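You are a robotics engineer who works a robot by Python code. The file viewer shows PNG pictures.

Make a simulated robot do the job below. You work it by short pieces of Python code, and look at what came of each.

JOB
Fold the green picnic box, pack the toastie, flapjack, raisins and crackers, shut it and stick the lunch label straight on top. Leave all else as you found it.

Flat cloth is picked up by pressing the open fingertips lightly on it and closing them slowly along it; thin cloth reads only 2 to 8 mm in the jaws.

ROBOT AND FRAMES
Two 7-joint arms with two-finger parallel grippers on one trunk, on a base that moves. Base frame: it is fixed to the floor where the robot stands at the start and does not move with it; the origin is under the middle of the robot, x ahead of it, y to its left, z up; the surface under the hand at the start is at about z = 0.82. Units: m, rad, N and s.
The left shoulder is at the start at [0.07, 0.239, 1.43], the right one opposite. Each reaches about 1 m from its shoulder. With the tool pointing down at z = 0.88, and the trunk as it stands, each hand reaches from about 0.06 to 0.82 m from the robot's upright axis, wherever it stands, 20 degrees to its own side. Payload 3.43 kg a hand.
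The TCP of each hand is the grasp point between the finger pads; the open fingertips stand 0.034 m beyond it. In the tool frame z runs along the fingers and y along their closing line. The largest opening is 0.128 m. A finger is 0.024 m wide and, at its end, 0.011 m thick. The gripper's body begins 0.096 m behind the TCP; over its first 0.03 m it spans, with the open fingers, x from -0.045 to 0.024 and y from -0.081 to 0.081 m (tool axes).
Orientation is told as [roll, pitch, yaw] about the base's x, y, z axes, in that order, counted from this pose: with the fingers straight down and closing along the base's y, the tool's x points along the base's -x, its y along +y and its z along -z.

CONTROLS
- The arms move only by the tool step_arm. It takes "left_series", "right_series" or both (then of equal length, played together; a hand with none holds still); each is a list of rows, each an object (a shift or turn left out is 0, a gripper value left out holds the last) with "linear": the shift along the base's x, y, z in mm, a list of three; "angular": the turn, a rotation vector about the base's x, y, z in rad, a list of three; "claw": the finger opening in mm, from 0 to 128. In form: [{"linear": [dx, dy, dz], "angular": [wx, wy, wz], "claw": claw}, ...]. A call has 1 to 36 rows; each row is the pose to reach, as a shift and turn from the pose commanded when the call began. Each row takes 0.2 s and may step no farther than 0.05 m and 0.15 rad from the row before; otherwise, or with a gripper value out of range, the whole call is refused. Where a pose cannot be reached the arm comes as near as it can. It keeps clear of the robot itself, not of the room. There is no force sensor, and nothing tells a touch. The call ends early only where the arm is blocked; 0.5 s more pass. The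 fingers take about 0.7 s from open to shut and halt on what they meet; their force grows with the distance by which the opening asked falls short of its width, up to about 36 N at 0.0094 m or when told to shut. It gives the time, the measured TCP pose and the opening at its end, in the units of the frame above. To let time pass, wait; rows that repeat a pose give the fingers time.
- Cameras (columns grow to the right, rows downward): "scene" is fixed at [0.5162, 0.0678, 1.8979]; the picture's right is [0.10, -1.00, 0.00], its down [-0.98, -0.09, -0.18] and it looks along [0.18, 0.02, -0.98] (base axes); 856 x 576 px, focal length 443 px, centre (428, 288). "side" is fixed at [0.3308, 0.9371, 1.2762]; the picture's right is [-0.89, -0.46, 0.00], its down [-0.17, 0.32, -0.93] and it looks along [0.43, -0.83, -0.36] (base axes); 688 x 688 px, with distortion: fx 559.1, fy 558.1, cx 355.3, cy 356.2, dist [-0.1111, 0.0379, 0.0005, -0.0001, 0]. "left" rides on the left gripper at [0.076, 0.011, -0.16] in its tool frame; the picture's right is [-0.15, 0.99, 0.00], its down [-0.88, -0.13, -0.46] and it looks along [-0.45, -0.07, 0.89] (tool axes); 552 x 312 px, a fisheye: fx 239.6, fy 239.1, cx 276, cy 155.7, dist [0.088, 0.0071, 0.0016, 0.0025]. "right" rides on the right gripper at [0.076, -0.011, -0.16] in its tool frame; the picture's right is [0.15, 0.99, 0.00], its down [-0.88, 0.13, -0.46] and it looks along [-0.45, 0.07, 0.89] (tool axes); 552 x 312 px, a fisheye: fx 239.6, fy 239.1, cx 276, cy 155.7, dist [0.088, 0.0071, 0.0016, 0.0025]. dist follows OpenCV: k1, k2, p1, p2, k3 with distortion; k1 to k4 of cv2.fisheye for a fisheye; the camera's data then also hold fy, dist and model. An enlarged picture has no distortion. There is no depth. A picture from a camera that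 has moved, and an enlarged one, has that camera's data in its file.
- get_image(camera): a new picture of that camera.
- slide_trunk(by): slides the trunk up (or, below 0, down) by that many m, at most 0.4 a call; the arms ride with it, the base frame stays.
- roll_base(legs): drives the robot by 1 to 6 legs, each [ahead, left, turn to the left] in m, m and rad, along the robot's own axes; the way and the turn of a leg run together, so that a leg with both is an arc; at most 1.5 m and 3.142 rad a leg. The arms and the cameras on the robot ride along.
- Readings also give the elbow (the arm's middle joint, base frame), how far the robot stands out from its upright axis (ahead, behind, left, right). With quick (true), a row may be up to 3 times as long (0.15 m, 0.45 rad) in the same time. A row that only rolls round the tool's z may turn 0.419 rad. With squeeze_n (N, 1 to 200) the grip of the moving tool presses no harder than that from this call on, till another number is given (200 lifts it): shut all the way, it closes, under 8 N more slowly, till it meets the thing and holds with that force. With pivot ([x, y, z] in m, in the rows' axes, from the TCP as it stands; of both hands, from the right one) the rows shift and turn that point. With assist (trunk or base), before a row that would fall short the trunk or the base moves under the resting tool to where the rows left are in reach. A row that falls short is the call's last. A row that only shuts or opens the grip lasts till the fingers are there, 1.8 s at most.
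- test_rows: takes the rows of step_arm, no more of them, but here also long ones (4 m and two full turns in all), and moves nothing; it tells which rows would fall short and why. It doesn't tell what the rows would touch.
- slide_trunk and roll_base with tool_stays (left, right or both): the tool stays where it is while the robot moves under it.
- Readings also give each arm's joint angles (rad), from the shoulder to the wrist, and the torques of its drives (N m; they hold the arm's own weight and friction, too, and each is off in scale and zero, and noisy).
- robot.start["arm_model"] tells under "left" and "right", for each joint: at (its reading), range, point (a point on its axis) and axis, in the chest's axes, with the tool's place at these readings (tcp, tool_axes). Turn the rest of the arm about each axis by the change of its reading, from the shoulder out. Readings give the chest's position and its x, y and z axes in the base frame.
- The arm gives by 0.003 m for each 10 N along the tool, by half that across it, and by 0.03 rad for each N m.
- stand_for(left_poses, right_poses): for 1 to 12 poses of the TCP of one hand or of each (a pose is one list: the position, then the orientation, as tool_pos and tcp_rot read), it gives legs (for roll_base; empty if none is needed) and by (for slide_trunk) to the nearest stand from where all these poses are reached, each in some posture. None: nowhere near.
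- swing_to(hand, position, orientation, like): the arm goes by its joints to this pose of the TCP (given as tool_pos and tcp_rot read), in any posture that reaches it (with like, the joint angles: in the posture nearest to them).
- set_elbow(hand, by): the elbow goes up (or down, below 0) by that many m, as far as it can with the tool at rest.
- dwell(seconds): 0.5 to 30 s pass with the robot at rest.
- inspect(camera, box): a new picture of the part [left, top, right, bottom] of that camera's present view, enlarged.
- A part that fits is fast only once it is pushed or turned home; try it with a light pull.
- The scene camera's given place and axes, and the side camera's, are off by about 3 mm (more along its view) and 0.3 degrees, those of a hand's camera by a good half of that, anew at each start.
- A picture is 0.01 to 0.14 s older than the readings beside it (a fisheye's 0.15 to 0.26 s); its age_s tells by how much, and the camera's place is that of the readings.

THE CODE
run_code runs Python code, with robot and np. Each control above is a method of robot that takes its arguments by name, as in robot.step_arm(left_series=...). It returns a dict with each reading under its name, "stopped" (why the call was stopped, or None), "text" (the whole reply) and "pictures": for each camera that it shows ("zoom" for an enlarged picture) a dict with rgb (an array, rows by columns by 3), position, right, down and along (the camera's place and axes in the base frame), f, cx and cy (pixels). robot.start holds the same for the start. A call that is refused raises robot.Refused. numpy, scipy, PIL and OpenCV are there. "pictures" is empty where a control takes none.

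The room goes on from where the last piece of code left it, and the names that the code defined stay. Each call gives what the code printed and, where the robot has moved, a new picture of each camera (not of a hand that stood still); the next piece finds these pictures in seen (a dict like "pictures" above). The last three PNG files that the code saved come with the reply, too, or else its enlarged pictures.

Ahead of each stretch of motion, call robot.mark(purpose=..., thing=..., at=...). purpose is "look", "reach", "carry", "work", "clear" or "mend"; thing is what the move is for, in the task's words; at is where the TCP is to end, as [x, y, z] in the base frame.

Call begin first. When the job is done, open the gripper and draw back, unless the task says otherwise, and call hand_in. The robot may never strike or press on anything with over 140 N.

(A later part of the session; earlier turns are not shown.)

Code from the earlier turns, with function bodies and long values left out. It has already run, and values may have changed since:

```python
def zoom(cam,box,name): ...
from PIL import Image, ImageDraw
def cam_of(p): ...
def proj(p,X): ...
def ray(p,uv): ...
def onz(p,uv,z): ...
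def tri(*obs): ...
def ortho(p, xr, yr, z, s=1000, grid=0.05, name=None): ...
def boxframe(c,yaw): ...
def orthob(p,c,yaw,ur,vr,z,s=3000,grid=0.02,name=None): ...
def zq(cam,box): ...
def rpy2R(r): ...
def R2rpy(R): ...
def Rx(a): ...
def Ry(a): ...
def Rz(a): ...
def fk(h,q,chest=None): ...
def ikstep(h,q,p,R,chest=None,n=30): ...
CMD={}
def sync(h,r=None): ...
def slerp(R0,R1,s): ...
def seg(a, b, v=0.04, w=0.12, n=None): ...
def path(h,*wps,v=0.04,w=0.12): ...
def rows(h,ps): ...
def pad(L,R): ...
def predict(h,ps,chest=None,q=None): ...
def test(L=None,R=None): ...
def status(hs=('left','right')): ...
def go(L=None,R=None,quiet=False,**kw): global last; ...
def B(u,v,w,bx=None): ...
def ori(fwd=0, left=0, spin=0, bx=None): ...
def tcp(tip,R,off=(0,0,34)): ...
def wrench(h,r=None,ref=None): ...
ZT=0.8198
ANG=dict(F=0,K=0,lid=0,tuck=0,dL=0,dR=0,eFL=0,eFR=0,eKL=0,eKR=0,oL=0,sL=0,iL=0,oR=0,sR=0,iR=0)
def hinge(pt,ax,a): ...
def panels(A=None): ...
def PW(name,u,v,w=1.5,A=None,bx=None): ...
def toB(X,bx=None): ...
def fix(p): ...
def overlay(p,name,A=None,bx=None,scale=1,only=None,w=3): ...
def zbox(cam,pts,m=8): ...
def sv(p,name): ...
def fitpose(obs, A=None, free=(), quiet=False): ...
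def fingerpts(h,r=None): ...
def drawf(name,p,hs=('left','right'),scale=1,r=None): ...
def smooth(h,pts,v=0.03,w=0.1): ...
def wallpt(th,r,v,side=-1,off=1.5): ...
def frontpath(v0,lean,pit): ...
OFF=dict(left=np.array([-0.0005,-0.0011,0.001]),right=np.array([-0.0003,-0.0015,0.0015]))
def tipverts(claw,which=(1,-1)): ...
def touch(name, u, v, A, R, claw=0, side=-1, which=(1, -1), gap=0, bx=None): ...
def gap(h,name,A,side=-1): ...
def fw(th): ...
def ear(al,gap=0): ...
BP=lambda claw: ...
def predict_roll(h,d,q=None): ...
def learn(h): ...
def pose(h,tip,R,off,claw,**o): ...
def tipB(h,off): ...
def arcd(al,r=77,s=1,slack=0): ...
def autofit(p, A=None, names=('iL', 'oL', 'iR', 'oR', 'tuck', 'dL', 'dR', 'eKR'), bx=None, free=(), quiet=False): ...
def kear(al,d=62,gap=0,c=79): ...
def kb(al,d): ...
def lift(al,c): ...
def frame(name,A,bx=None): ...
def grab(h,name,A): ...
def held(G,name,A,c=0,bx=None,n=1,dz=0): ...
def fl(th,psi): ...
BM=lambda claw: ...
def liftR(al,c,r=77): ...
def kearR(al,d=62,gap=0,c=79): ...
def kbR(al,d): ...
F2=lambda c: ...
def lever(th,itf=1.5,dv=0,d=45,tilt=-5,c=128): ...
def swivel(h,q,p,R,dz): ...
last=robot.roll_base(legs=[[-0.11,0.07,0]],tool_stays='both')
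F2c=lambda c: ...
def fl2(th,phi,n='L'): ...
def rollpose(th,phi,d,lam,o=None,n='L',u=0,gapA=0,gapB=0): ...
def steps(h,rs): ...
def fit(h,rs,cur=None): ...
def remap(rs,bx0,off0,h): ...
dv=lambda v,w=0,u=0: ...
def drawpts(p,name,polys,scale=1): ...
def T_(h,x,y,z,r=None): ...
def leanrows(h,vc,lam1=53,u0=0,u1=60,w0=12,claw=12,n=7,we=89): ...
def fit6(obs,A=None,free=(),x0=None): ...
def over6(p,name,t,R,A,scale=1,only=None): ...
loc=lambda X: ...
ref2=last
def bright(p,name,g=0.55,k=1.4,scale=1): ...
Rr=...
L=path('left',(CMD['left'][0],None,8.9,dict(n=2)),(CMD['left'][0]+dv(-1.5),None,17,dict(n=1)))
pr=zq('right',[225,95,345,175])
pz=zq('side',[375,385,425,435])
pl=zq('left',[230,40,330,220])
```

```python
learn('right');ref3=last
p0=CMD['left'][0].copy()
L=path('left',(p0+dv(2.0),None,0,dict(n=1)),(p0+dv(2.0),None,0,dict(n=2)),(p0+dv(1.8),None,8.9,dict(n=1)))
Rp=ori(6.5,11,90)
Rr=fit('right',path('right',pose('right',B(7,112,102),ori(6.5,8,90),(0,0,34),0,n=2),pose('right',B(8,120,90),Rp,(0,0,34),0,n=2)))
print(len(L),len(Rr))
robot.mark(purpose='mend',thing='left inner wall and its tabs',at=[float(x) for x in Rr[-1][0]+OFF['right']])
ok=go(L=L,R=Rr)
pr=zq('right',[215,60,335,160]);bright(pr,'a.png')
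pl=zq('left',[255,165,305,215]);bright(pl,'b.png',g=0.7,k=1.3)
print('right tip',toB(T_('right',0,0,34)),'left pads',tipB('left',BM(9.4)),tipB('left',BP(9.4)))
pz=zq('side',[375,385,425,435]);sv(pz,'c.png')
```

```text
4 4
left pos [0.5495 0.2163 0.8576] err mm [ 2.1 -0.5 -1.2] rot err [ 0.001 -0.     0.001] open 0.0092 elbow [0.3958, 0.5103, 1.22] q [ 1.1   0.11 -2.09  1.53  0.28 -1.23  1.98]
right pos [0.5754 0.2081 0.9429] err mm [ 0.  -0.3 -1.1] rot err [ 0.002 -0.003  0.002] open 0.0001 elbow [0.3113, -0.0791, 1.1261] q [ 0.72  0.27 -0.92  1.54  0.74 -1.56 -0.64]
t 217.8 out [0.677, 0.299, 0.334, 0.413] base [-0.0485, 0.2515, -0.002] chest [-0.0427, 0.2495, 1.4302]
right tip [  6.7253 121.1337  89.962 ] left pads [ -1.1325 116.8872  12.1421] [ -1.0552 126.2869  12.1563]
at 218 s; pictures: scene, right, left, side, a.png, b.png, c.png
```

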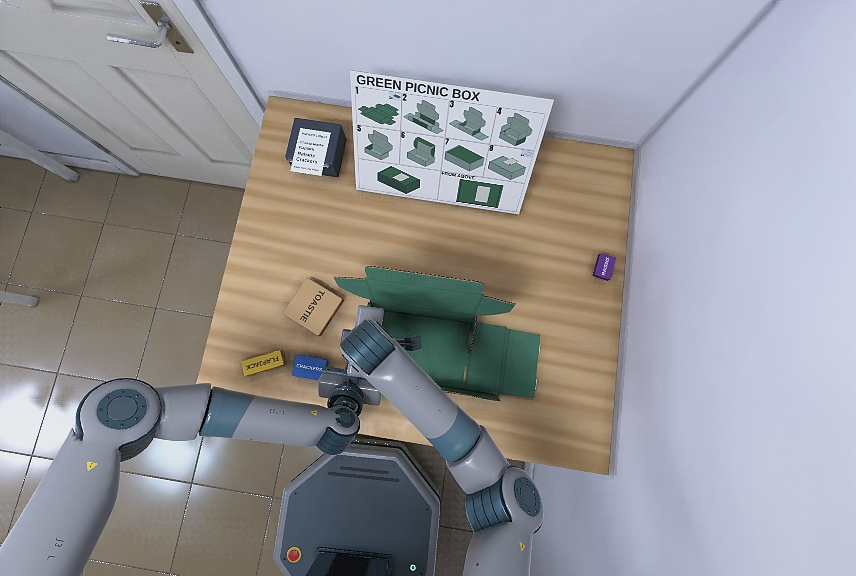

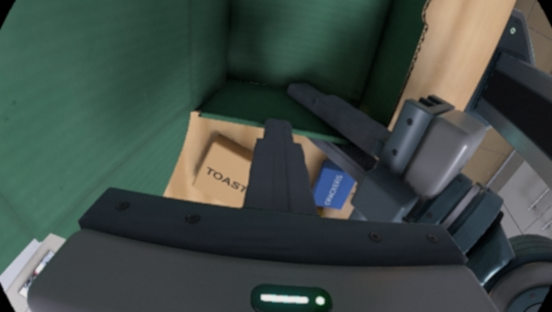

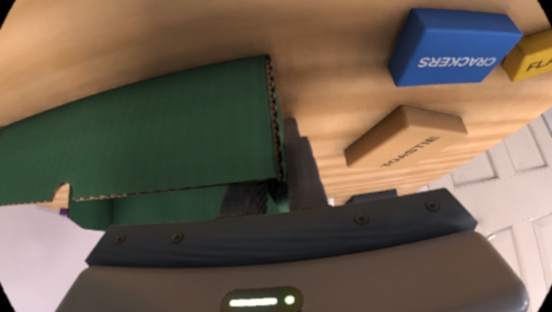

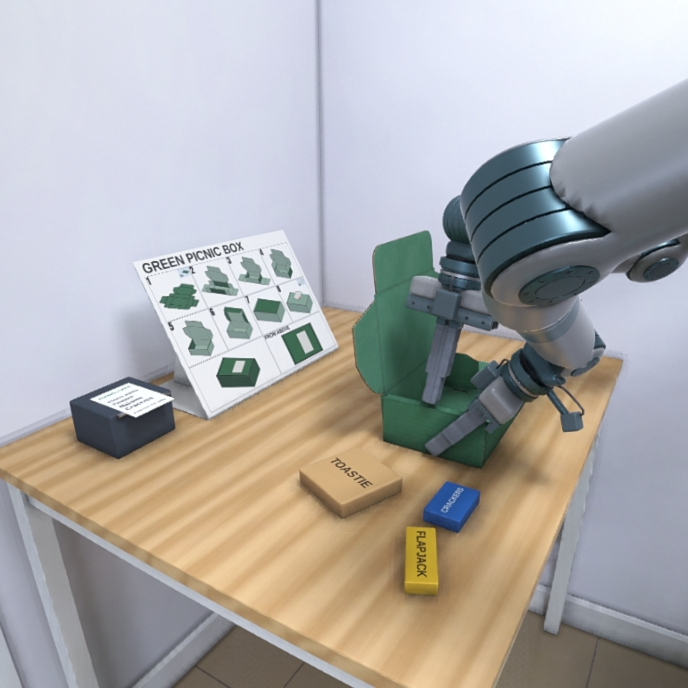

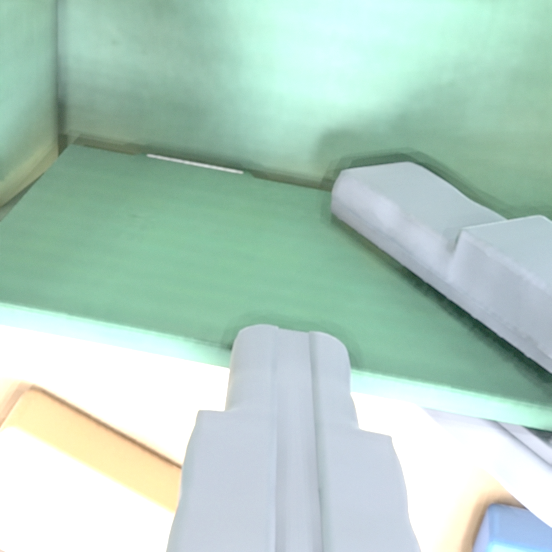

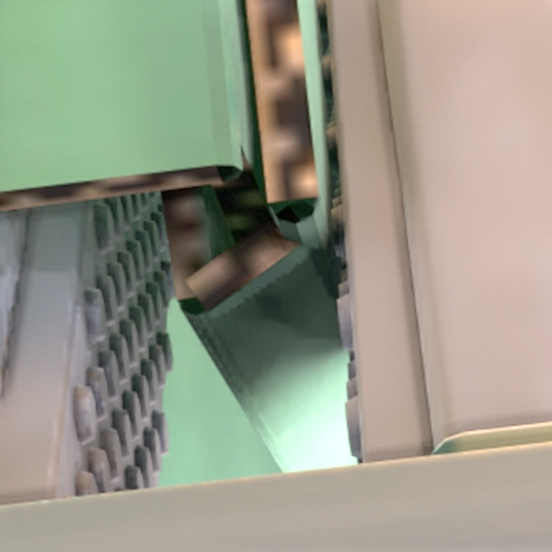

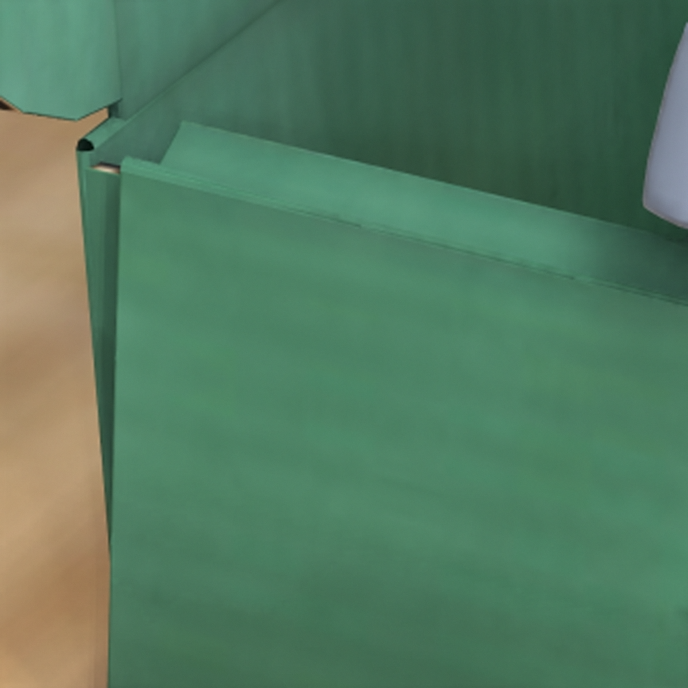

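```python
pr=zq('right',[222,70,282,100]);bright(pr,'a.png',scale=2,g=0.5,k=1.5)
overlay(pr,'b.png',dict(ANG,oL=90,sL=63,iL=117,K=83),scale=2,only=('base','iL','slotL1','slotL-1','sL'))
pl=zq('left',[240,40,310,110]);bright(pl,'c.png',g=0.7,k=1.3)
```

```text
at 218 s; pictures: a.png, b.png, c.png
```

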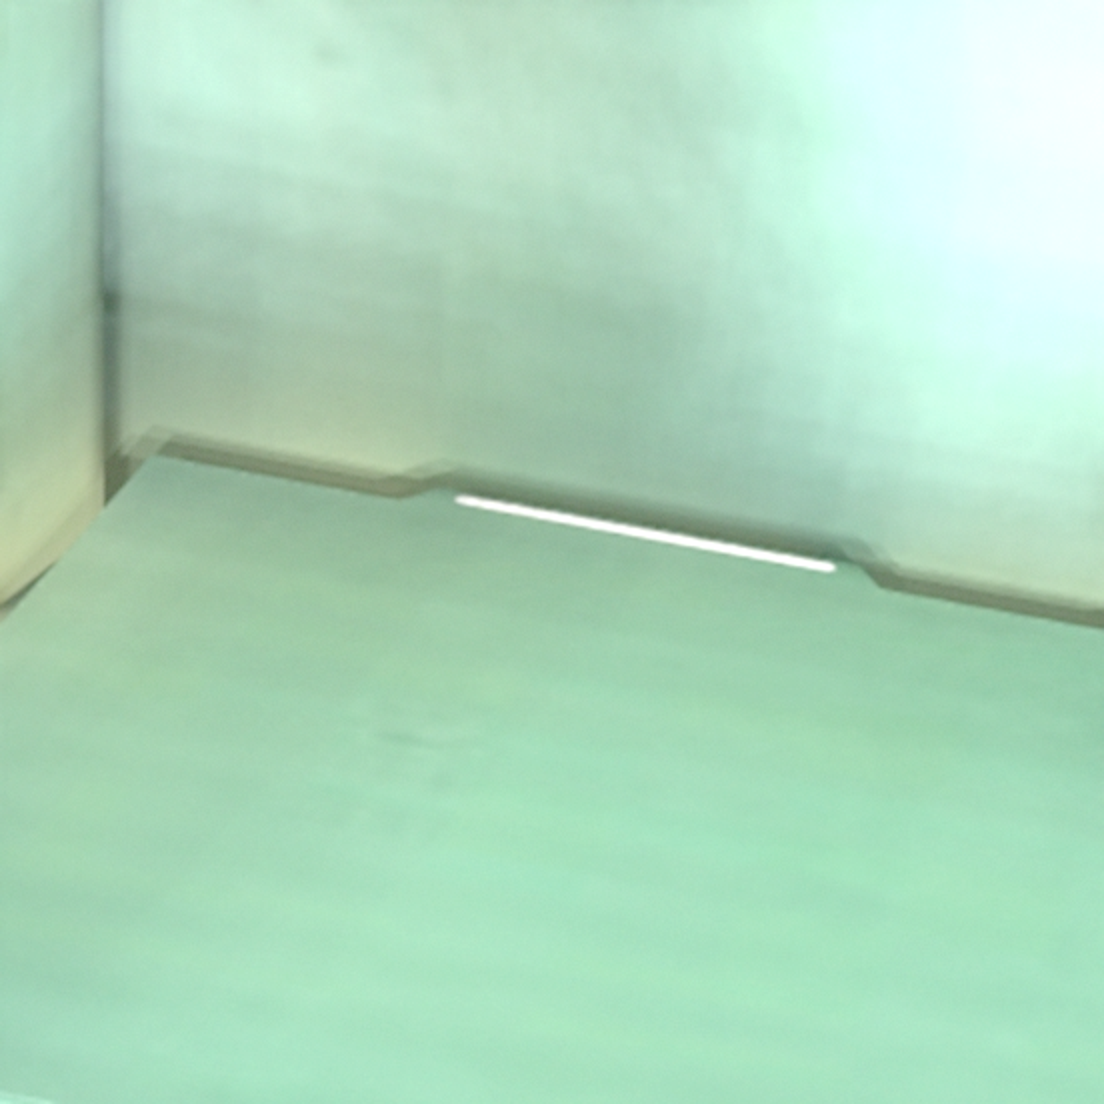

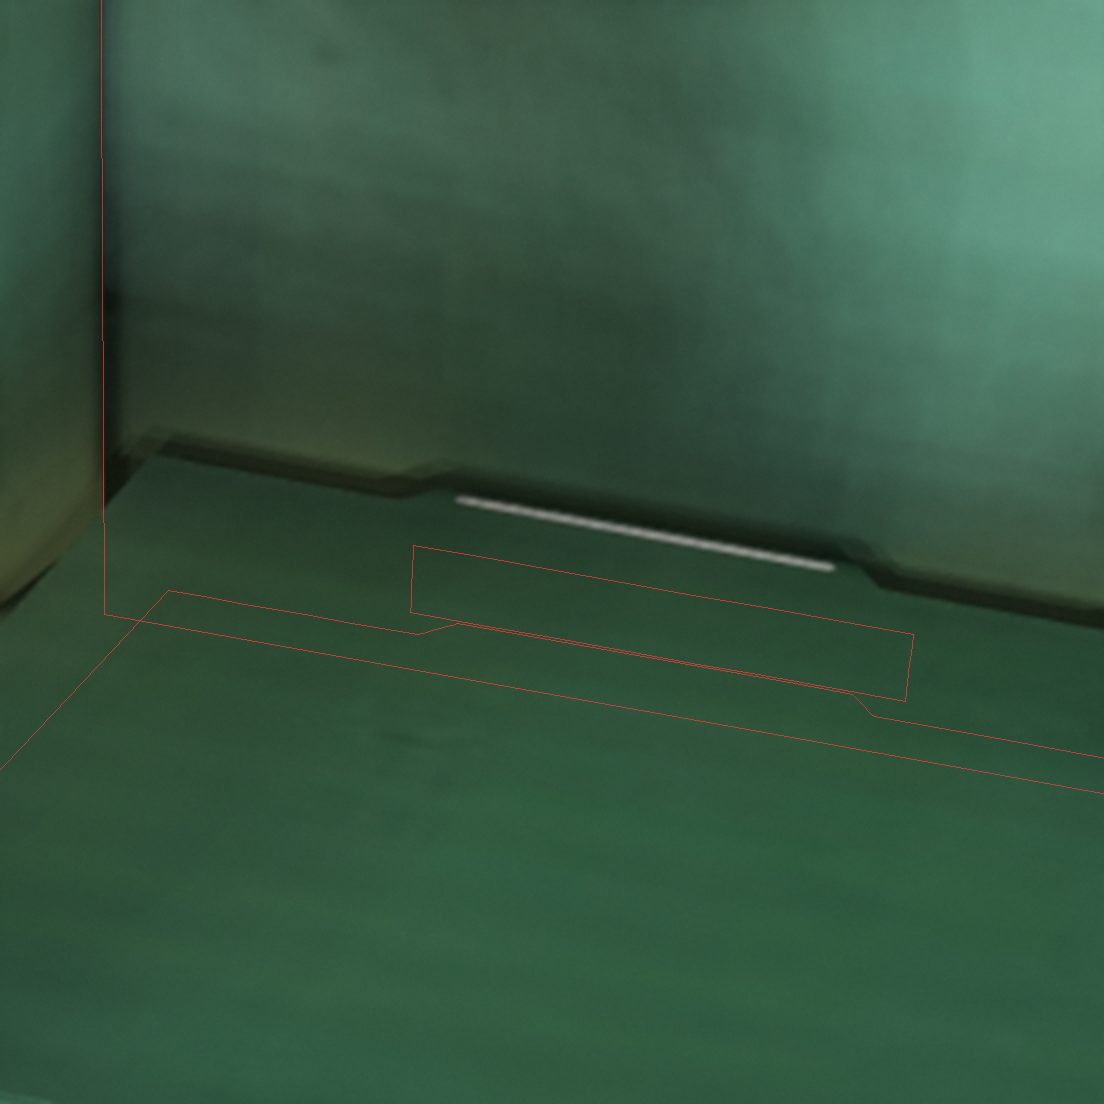

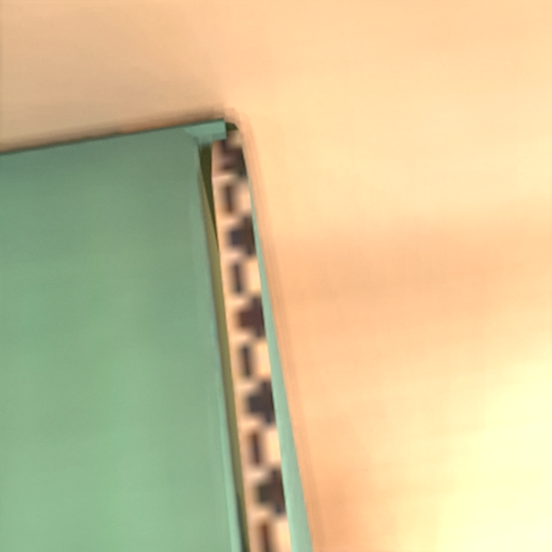

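```python
pr=zq('right',[215,60,335,160])
o=9.2/2
polys=[[T_('left',x,y,34) for x,y in[(12,-o),(-12,-o),(-12,-o-11),(12,-o-11),(12,-o)]],[T_('left',-12,-o,34),T_('left',-12,-o,-60)],[T_('left',-12,-o-11,34),T_('left',-12,-o-11,-6)]]
polys+=[[T_('right',x,y,34) for x,y in[(12,-11),(-12,-11),(-12,11),(12,11),(12,-11)]]]
polys+=[[B(u,v,w) for u,v,w in[(80,127.5,80.2),(-80,127.5,80.2)]]]
pb=dict(pr);pb['rgb']=(np.clip((pr['rgb']/255.)**0.55*1.3,0,1)*255).astype(np.uint8)
drawpts(pb,'a.png',polys,2)
print(pr['position'],T_('right',76,-11,-160),pr.keys(),pr.get('age_s'))
p=zq('scene',[440,300,560,410]);overlay(p,'b.png',ANG,only=('base','oR','iR','slotR1','slotR-1'))
print(last['text'])
```

```text
[0.5658 0.1037 1.0849] [0.5637 0.103  1.0854] dict_keys(['position', 'right', 'down', 'along', 'f', 'cx', 'cy', 'age_s', 'rgb']) 0.246
clock: 217.8
left_tool_pos: [0.5495, 0.2163, 0.8576]
left_tcp_rot: [0.002, -0.716, -0.051]
left_opening: 0.0092
left_joint angles: [1.098, 0.11, -2.086, 1.532, 0.278, -1.232, 1.981]
left_joint torques: [19.33, 0.16, 6.77, 2.92, -0.93, 0.03, -0.02]
left_elbow: [0.3958, 0.5103, 1.22]
right_tool_pos: [0.5754, 0.2081, 0.9429]
right_tcp_rot: [-0.116, -0.194, 1.532]
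right_opening: 0.0001
right_joint angles: [0.717, 0.271, -0.915, 1.538, 0.738, -1.562, -0.639]
right_joint torques: [25.18, 0.67, 6.81, 6.07, 0.17, 0.1, -0.14]
right_elbow: [0.3113, -0.0791, 1.1261]
left joints allow a turn about the tool's z of: [5.411, -2.269]
right joints allow a turn about the tool's z of: [2.793, -2.618]
trunk travel left (down, up): [-0.91, 0.03]
robot x, y, heading: [-0.0485, 0.2515, -0.002]
stands out: [0.677, 0.299, 0.334, 0.413]
chest position: [-0.0427, 0.2495, 1.4302]
chest axes: [[1.0, -0.0023, -0.0042], [0.0023, 1.0, 0.0004], [0.0042, -0.0004, 1.0]]
at 218 s; pictures: a.png, b.png
```

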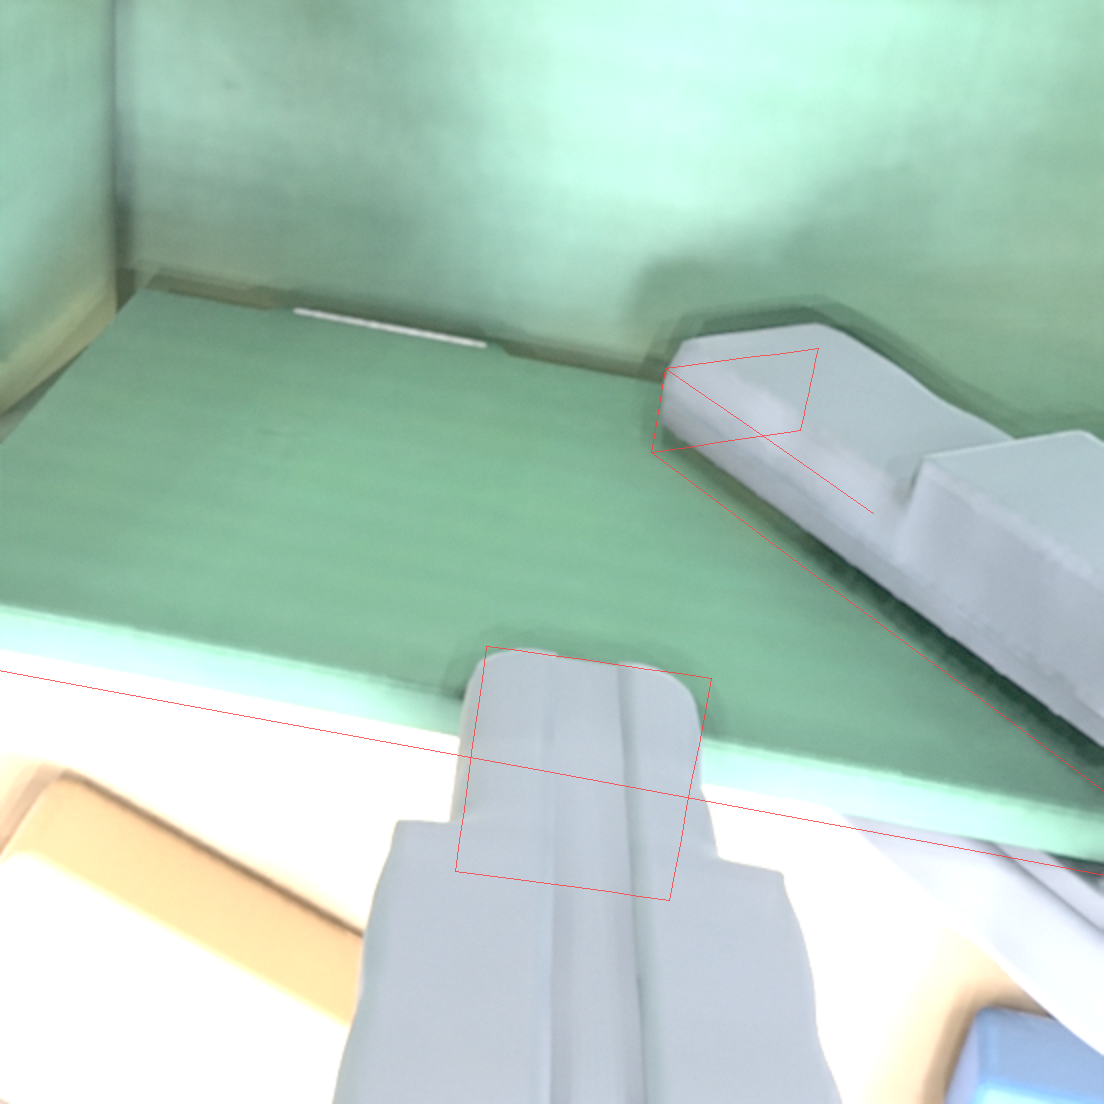

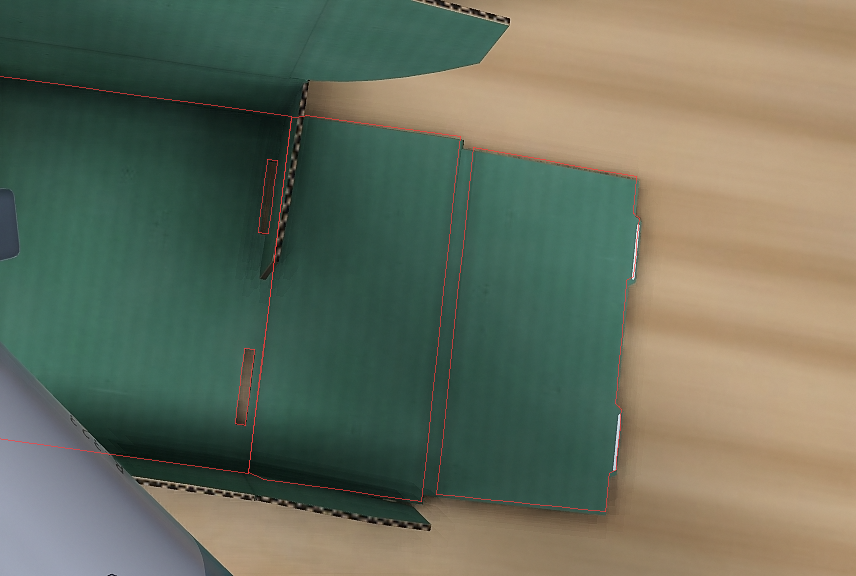

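```python
Rr=path('right',pose('right',B(7.5,119.5,80),Rp,(0,0,34),0,n=1),pose('right',B(6,120.5,57),Rp,(0,0,34),0,n=4))
robot.mark(purpose='work',thing='top of the left inner wall',at=[0.5765,0.2085,0.934])
ok=go(R=Rr)
print('right tip',toB(T_('right',0,0,34)),wrench('right',ref=ref3),wrench('left',ref=ref3));status(['left'])
pr=zq('right',[215,60,315,140]);bright(pr,'a.png',scale=2)
pl=zq('left',[255,165,305,215]);bright(pl,'b.png',g=0.7,k=1.3)
pz=zq('side',[375,385,425,435]);sv(pz,'c.png')
```

```text
right pos [0.5758 0.2074 0.9352] err mm [ 2.4 -1.5 24.2] rot err [ 0.011 -0.012  0.001] open 0.0001 elbow [0.3088, -0.0746, 1.1262] q [ 0.71  0.26 -0.92  1.5   0.74 -1.53 -0.66]
t 219.3 out [0.676, 0.299, 0.335, 0.412] base [-0.0485, 0.2515, -0.002] chest [-0.0492, 0.2497, 1.429]
right tip [  7.4502 120.7464  82.358 ] [  7.7263  10.0365 -52.4942] [-5.2639  0.3112  4.3536]
left pos [0.55   0.2166 0.858 ] err mm [ 2.6 -0.2 -0.8] rot err [-0.001  0.001  0.001] open 0.0097 elbow [0.3959, 0.5077, 1.2226] q [ 1.1   0.11 -2.08  1.52  0.28 -1.21  1.98]
t 219.3 out [0.676, 0.299, 0.335, 0.412] base [-0.0485, 0.2515, -0.002] chest [-0.0492, 0.2497, 1.429]
at 219 s; pictures: scene, right, side, a.png, b.png, c.png
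```

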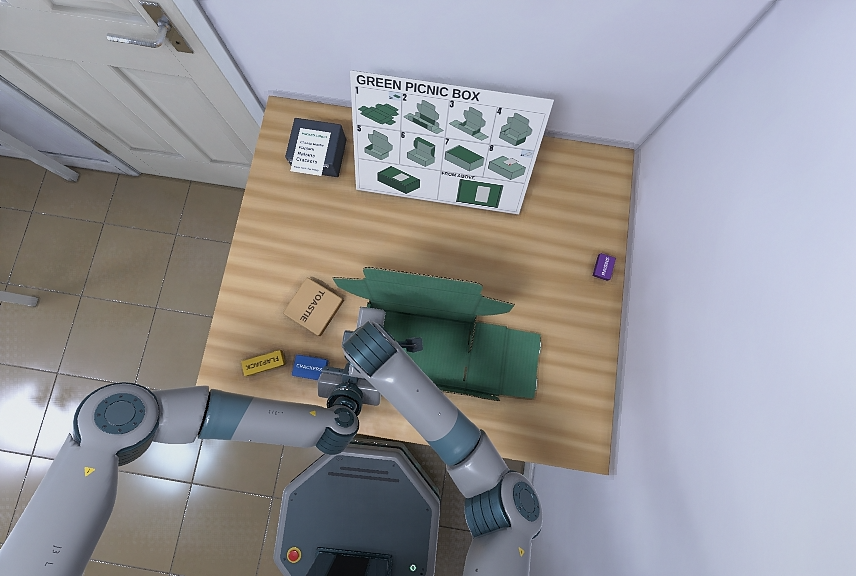

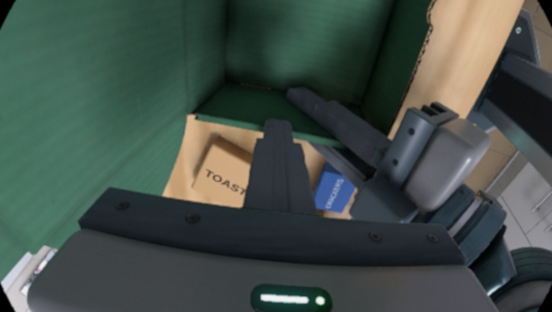

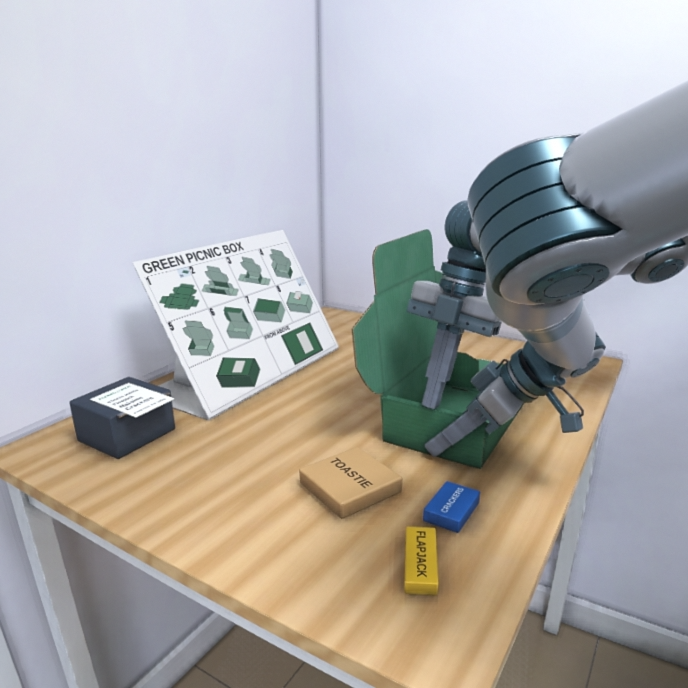

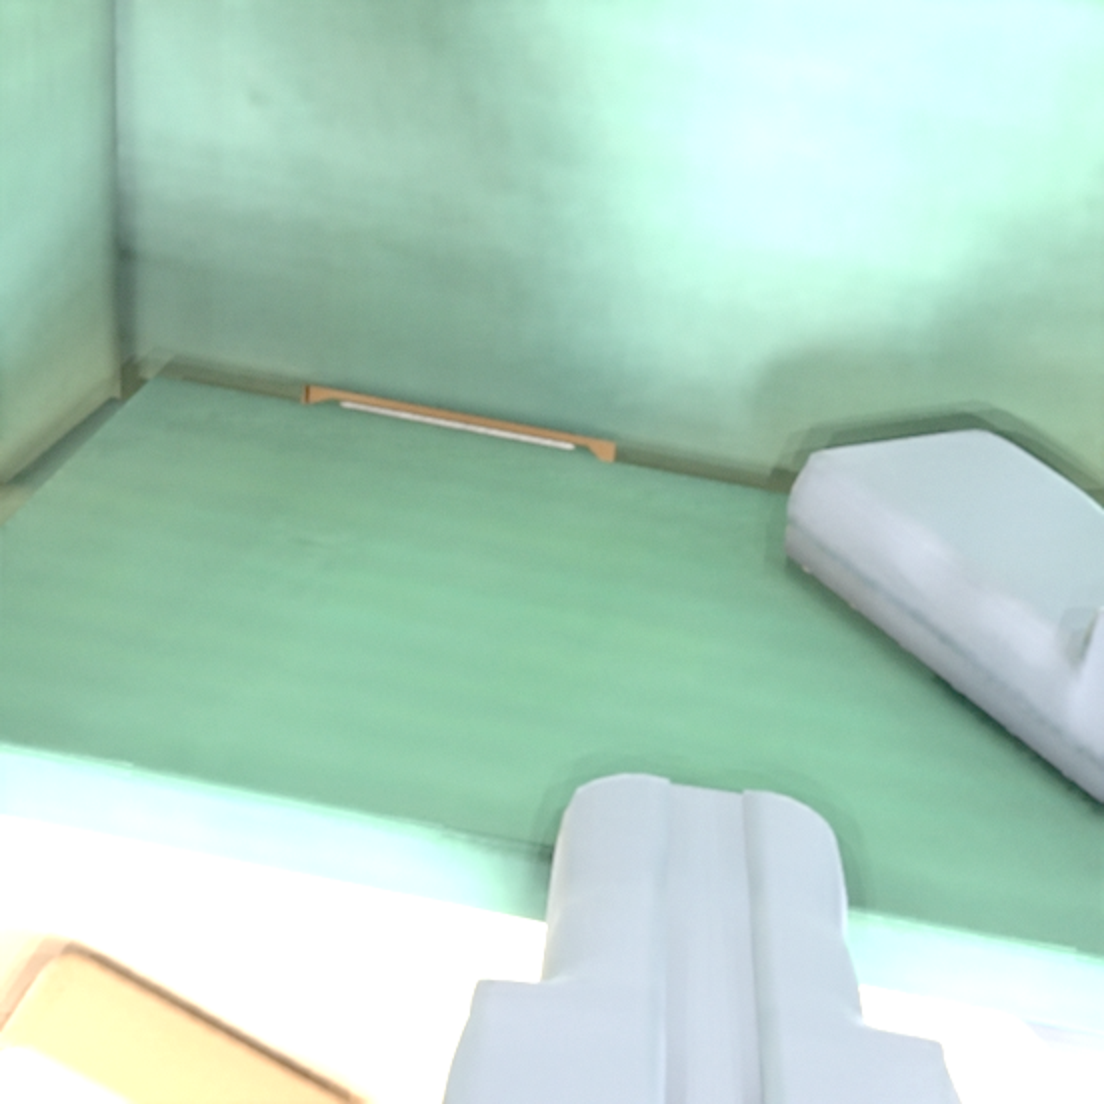

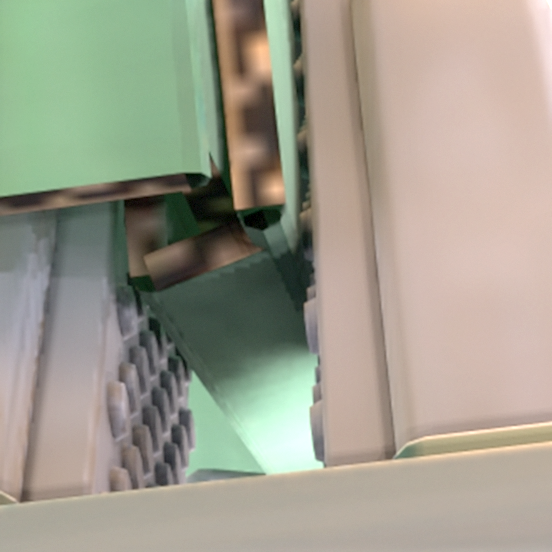

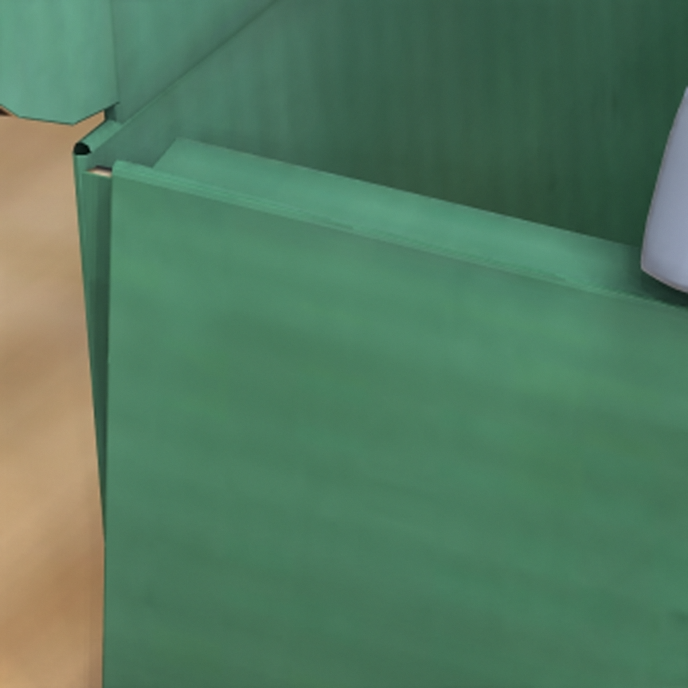

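```python
import time
time.sleep(0.5)
pl=zq('left',[250,160,310,220]);print(pl['f'],pl['age_s'],toB(pl['position']))
pb=dict(pl);pb['rgb']=(np.clip((pl['rgb']/255.)**0.6*1.3,0,1)*255).astype(np.uint8)
A=dict(ANG,oL=90,sL=78,iL=102,K=85,F=86)
def slab(n,u,v0,v1,A): return [PW(n,u,v,w,A) for v,w in[(v0,0),(v1,0),(v1,3),(v0,3),(v0,0)]]
drawpts(pb,'a.png',[slab('oL',-83,150,204.7,A),slab('sL',-79,204.7,211.2,A),slab('iL',-79,211.2,230,A),[T_('left',12,y,z) for y,z in[(4.8,0),(4.8,-90)]],[T_('left',12,y,z) for y,z in[(-4.8,0),(-4.8,-90)]]],2)
Image.fromarray(pb['rgb']).resize((1104,1104),Image.BICUBIC).save('b.png')
pr=zq('right',[228,72,278,100]);bright(pr,'c.png',scale=2);print(pr['f'],toB(pr['position']))
```

```text
2059.2 0.25 [-183.5022  135.1061  108.8   ]
2059.2 [ -4.7125   8.8098 255.3   ]
at 219 s; pictures: a.png, b.png, c.png
```

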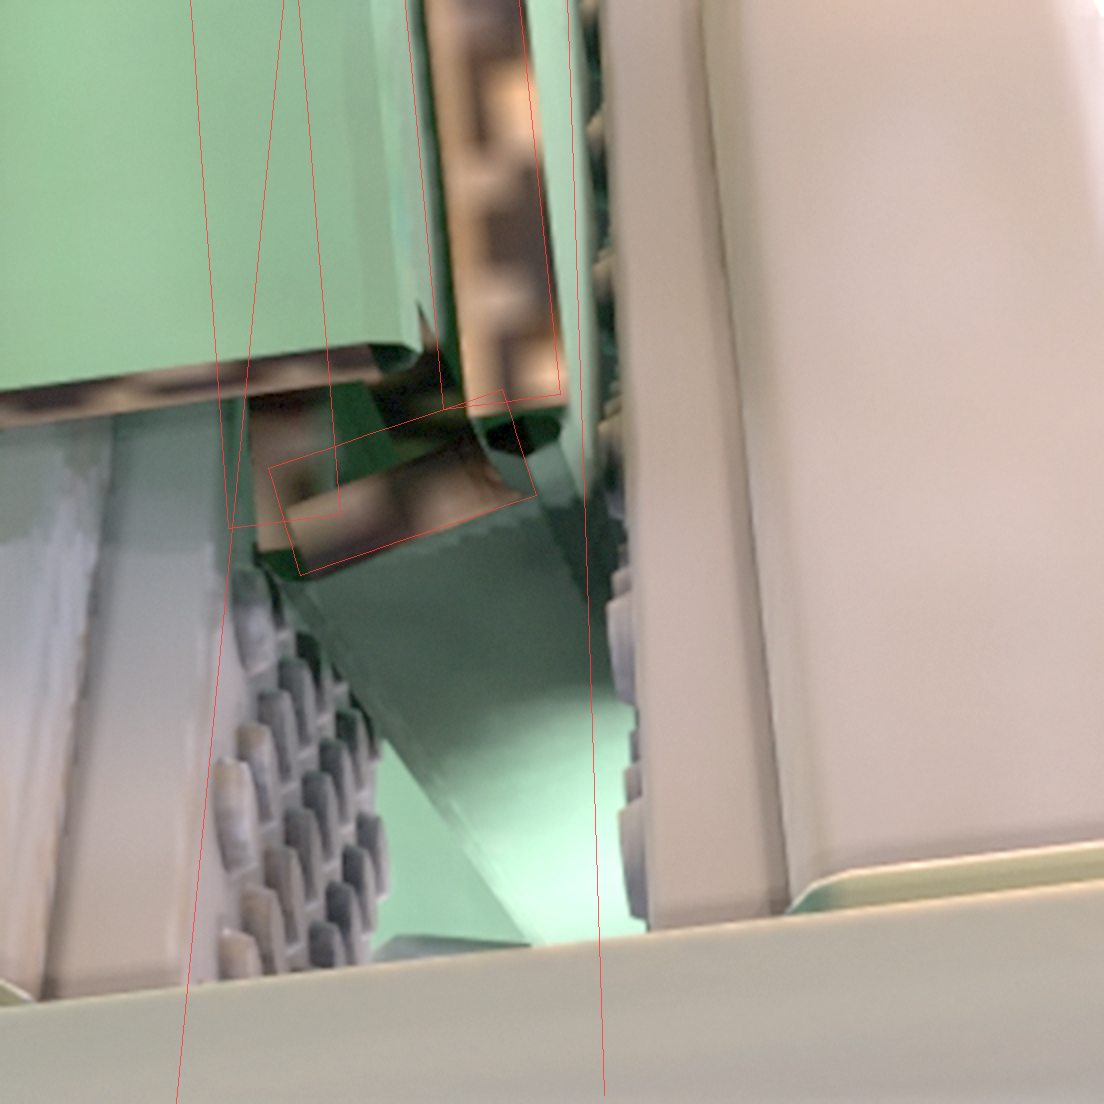

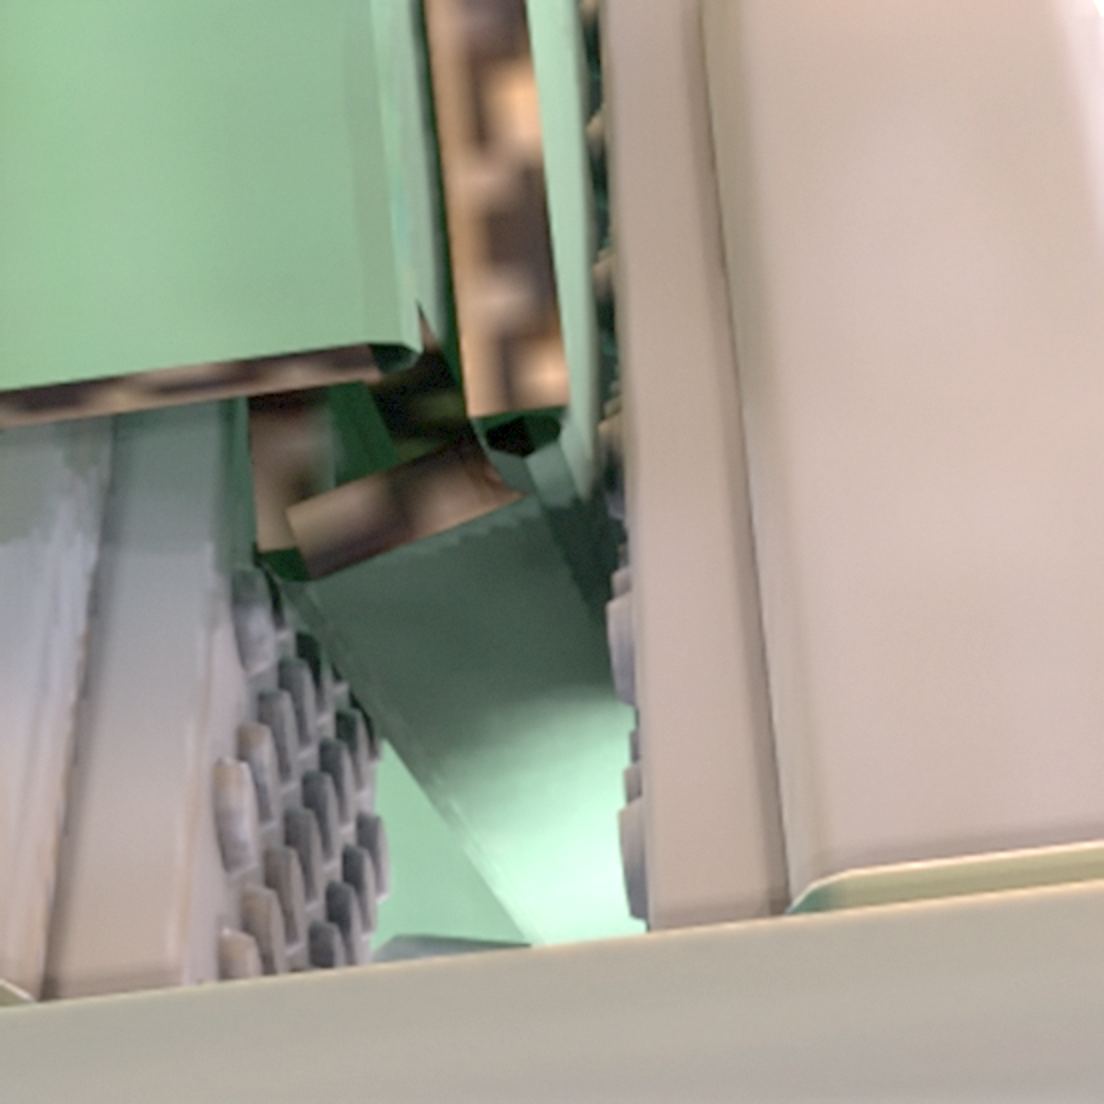

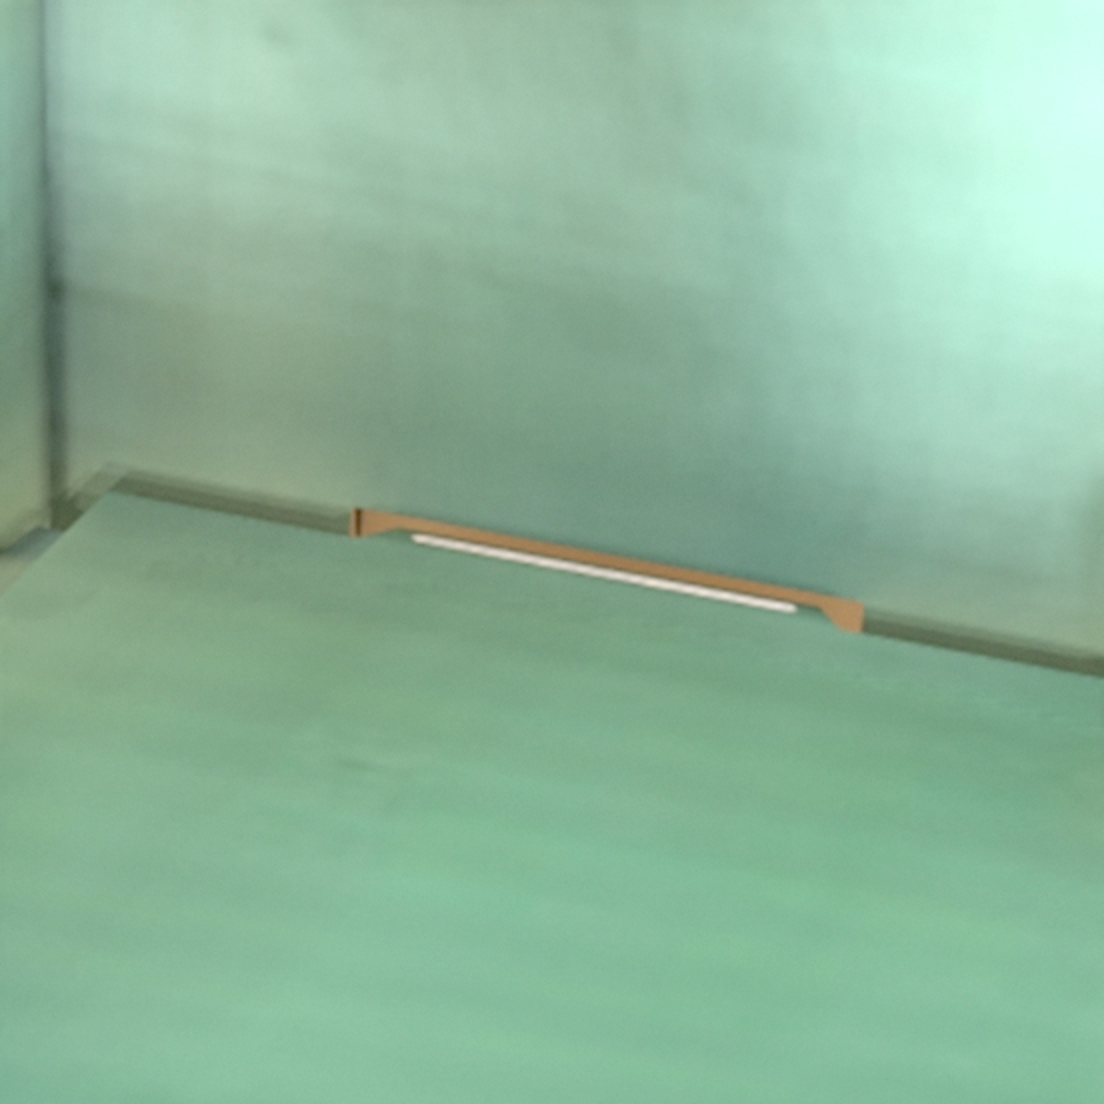

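```python
Rr=path('right',(CMD['right'][0]+dv(0,-7,-0.6),None,0,dict(n=2)))
robot.mark(purpose='work',thing='top of the left inner wall',at=[0.5758,0.2074,0.934])
ok=go(R=Rr)
print('right tip',toB(T_('right',0,0,34)),wrench('right',ref=ref3),wrench('left',ref=ref3));status(['left'])
pl=zq('left',[250,160,310,220]);bright(pl,'a.png',g=0.6,k=1.3,scale=2)
pr=zq('right',[228,72,278,100]);bright(pr,'b.png',scale=2)
pz=zq('side',[375,385,425,435]);sv(pz,'c.png')
```

```text
right pos [0.5755 0.2083 0.9342] err mm [ 2.7 -0.7 30.2] rot err [ 0.013 -0.013  0.   ] open 0.0001 elbow [0.3098, -0.0769, 1.1208] q [ 0.71  0.26 -0.92  1.5   0.73 -1.52 -0.66]
t 220.0 out [0.676, 0.299, 0.336, 0.412] base [-0.0485, 0.2515, -0.002] chest [-0.0504, 0.2492, 1.43]
right tip [  7.1535 121.6943  81.3758] [  7.83    10.0431 -63.0844] [-5.0017 -0.1767  4.1398]
left pos [0.55   0.2169 0.8579] err mm [ 2.6  0.1 -0.9] rot err [-0.003  0.001  0.002] open 0.0098 elbow [0.3984, 0.5082, 1.2228] q [ 1.1   0.11 -2.08  1.52  0.28 -1.21  1.98]
t 220.0 out [0.676, 0.299, 0.336, 0.412] base [-0.0485, 0.2515, -0.002] chest [-0.0504, 0.2492, 1.43]
at 221 s; pictures: scene, side, a.png, b.png, c.png
```

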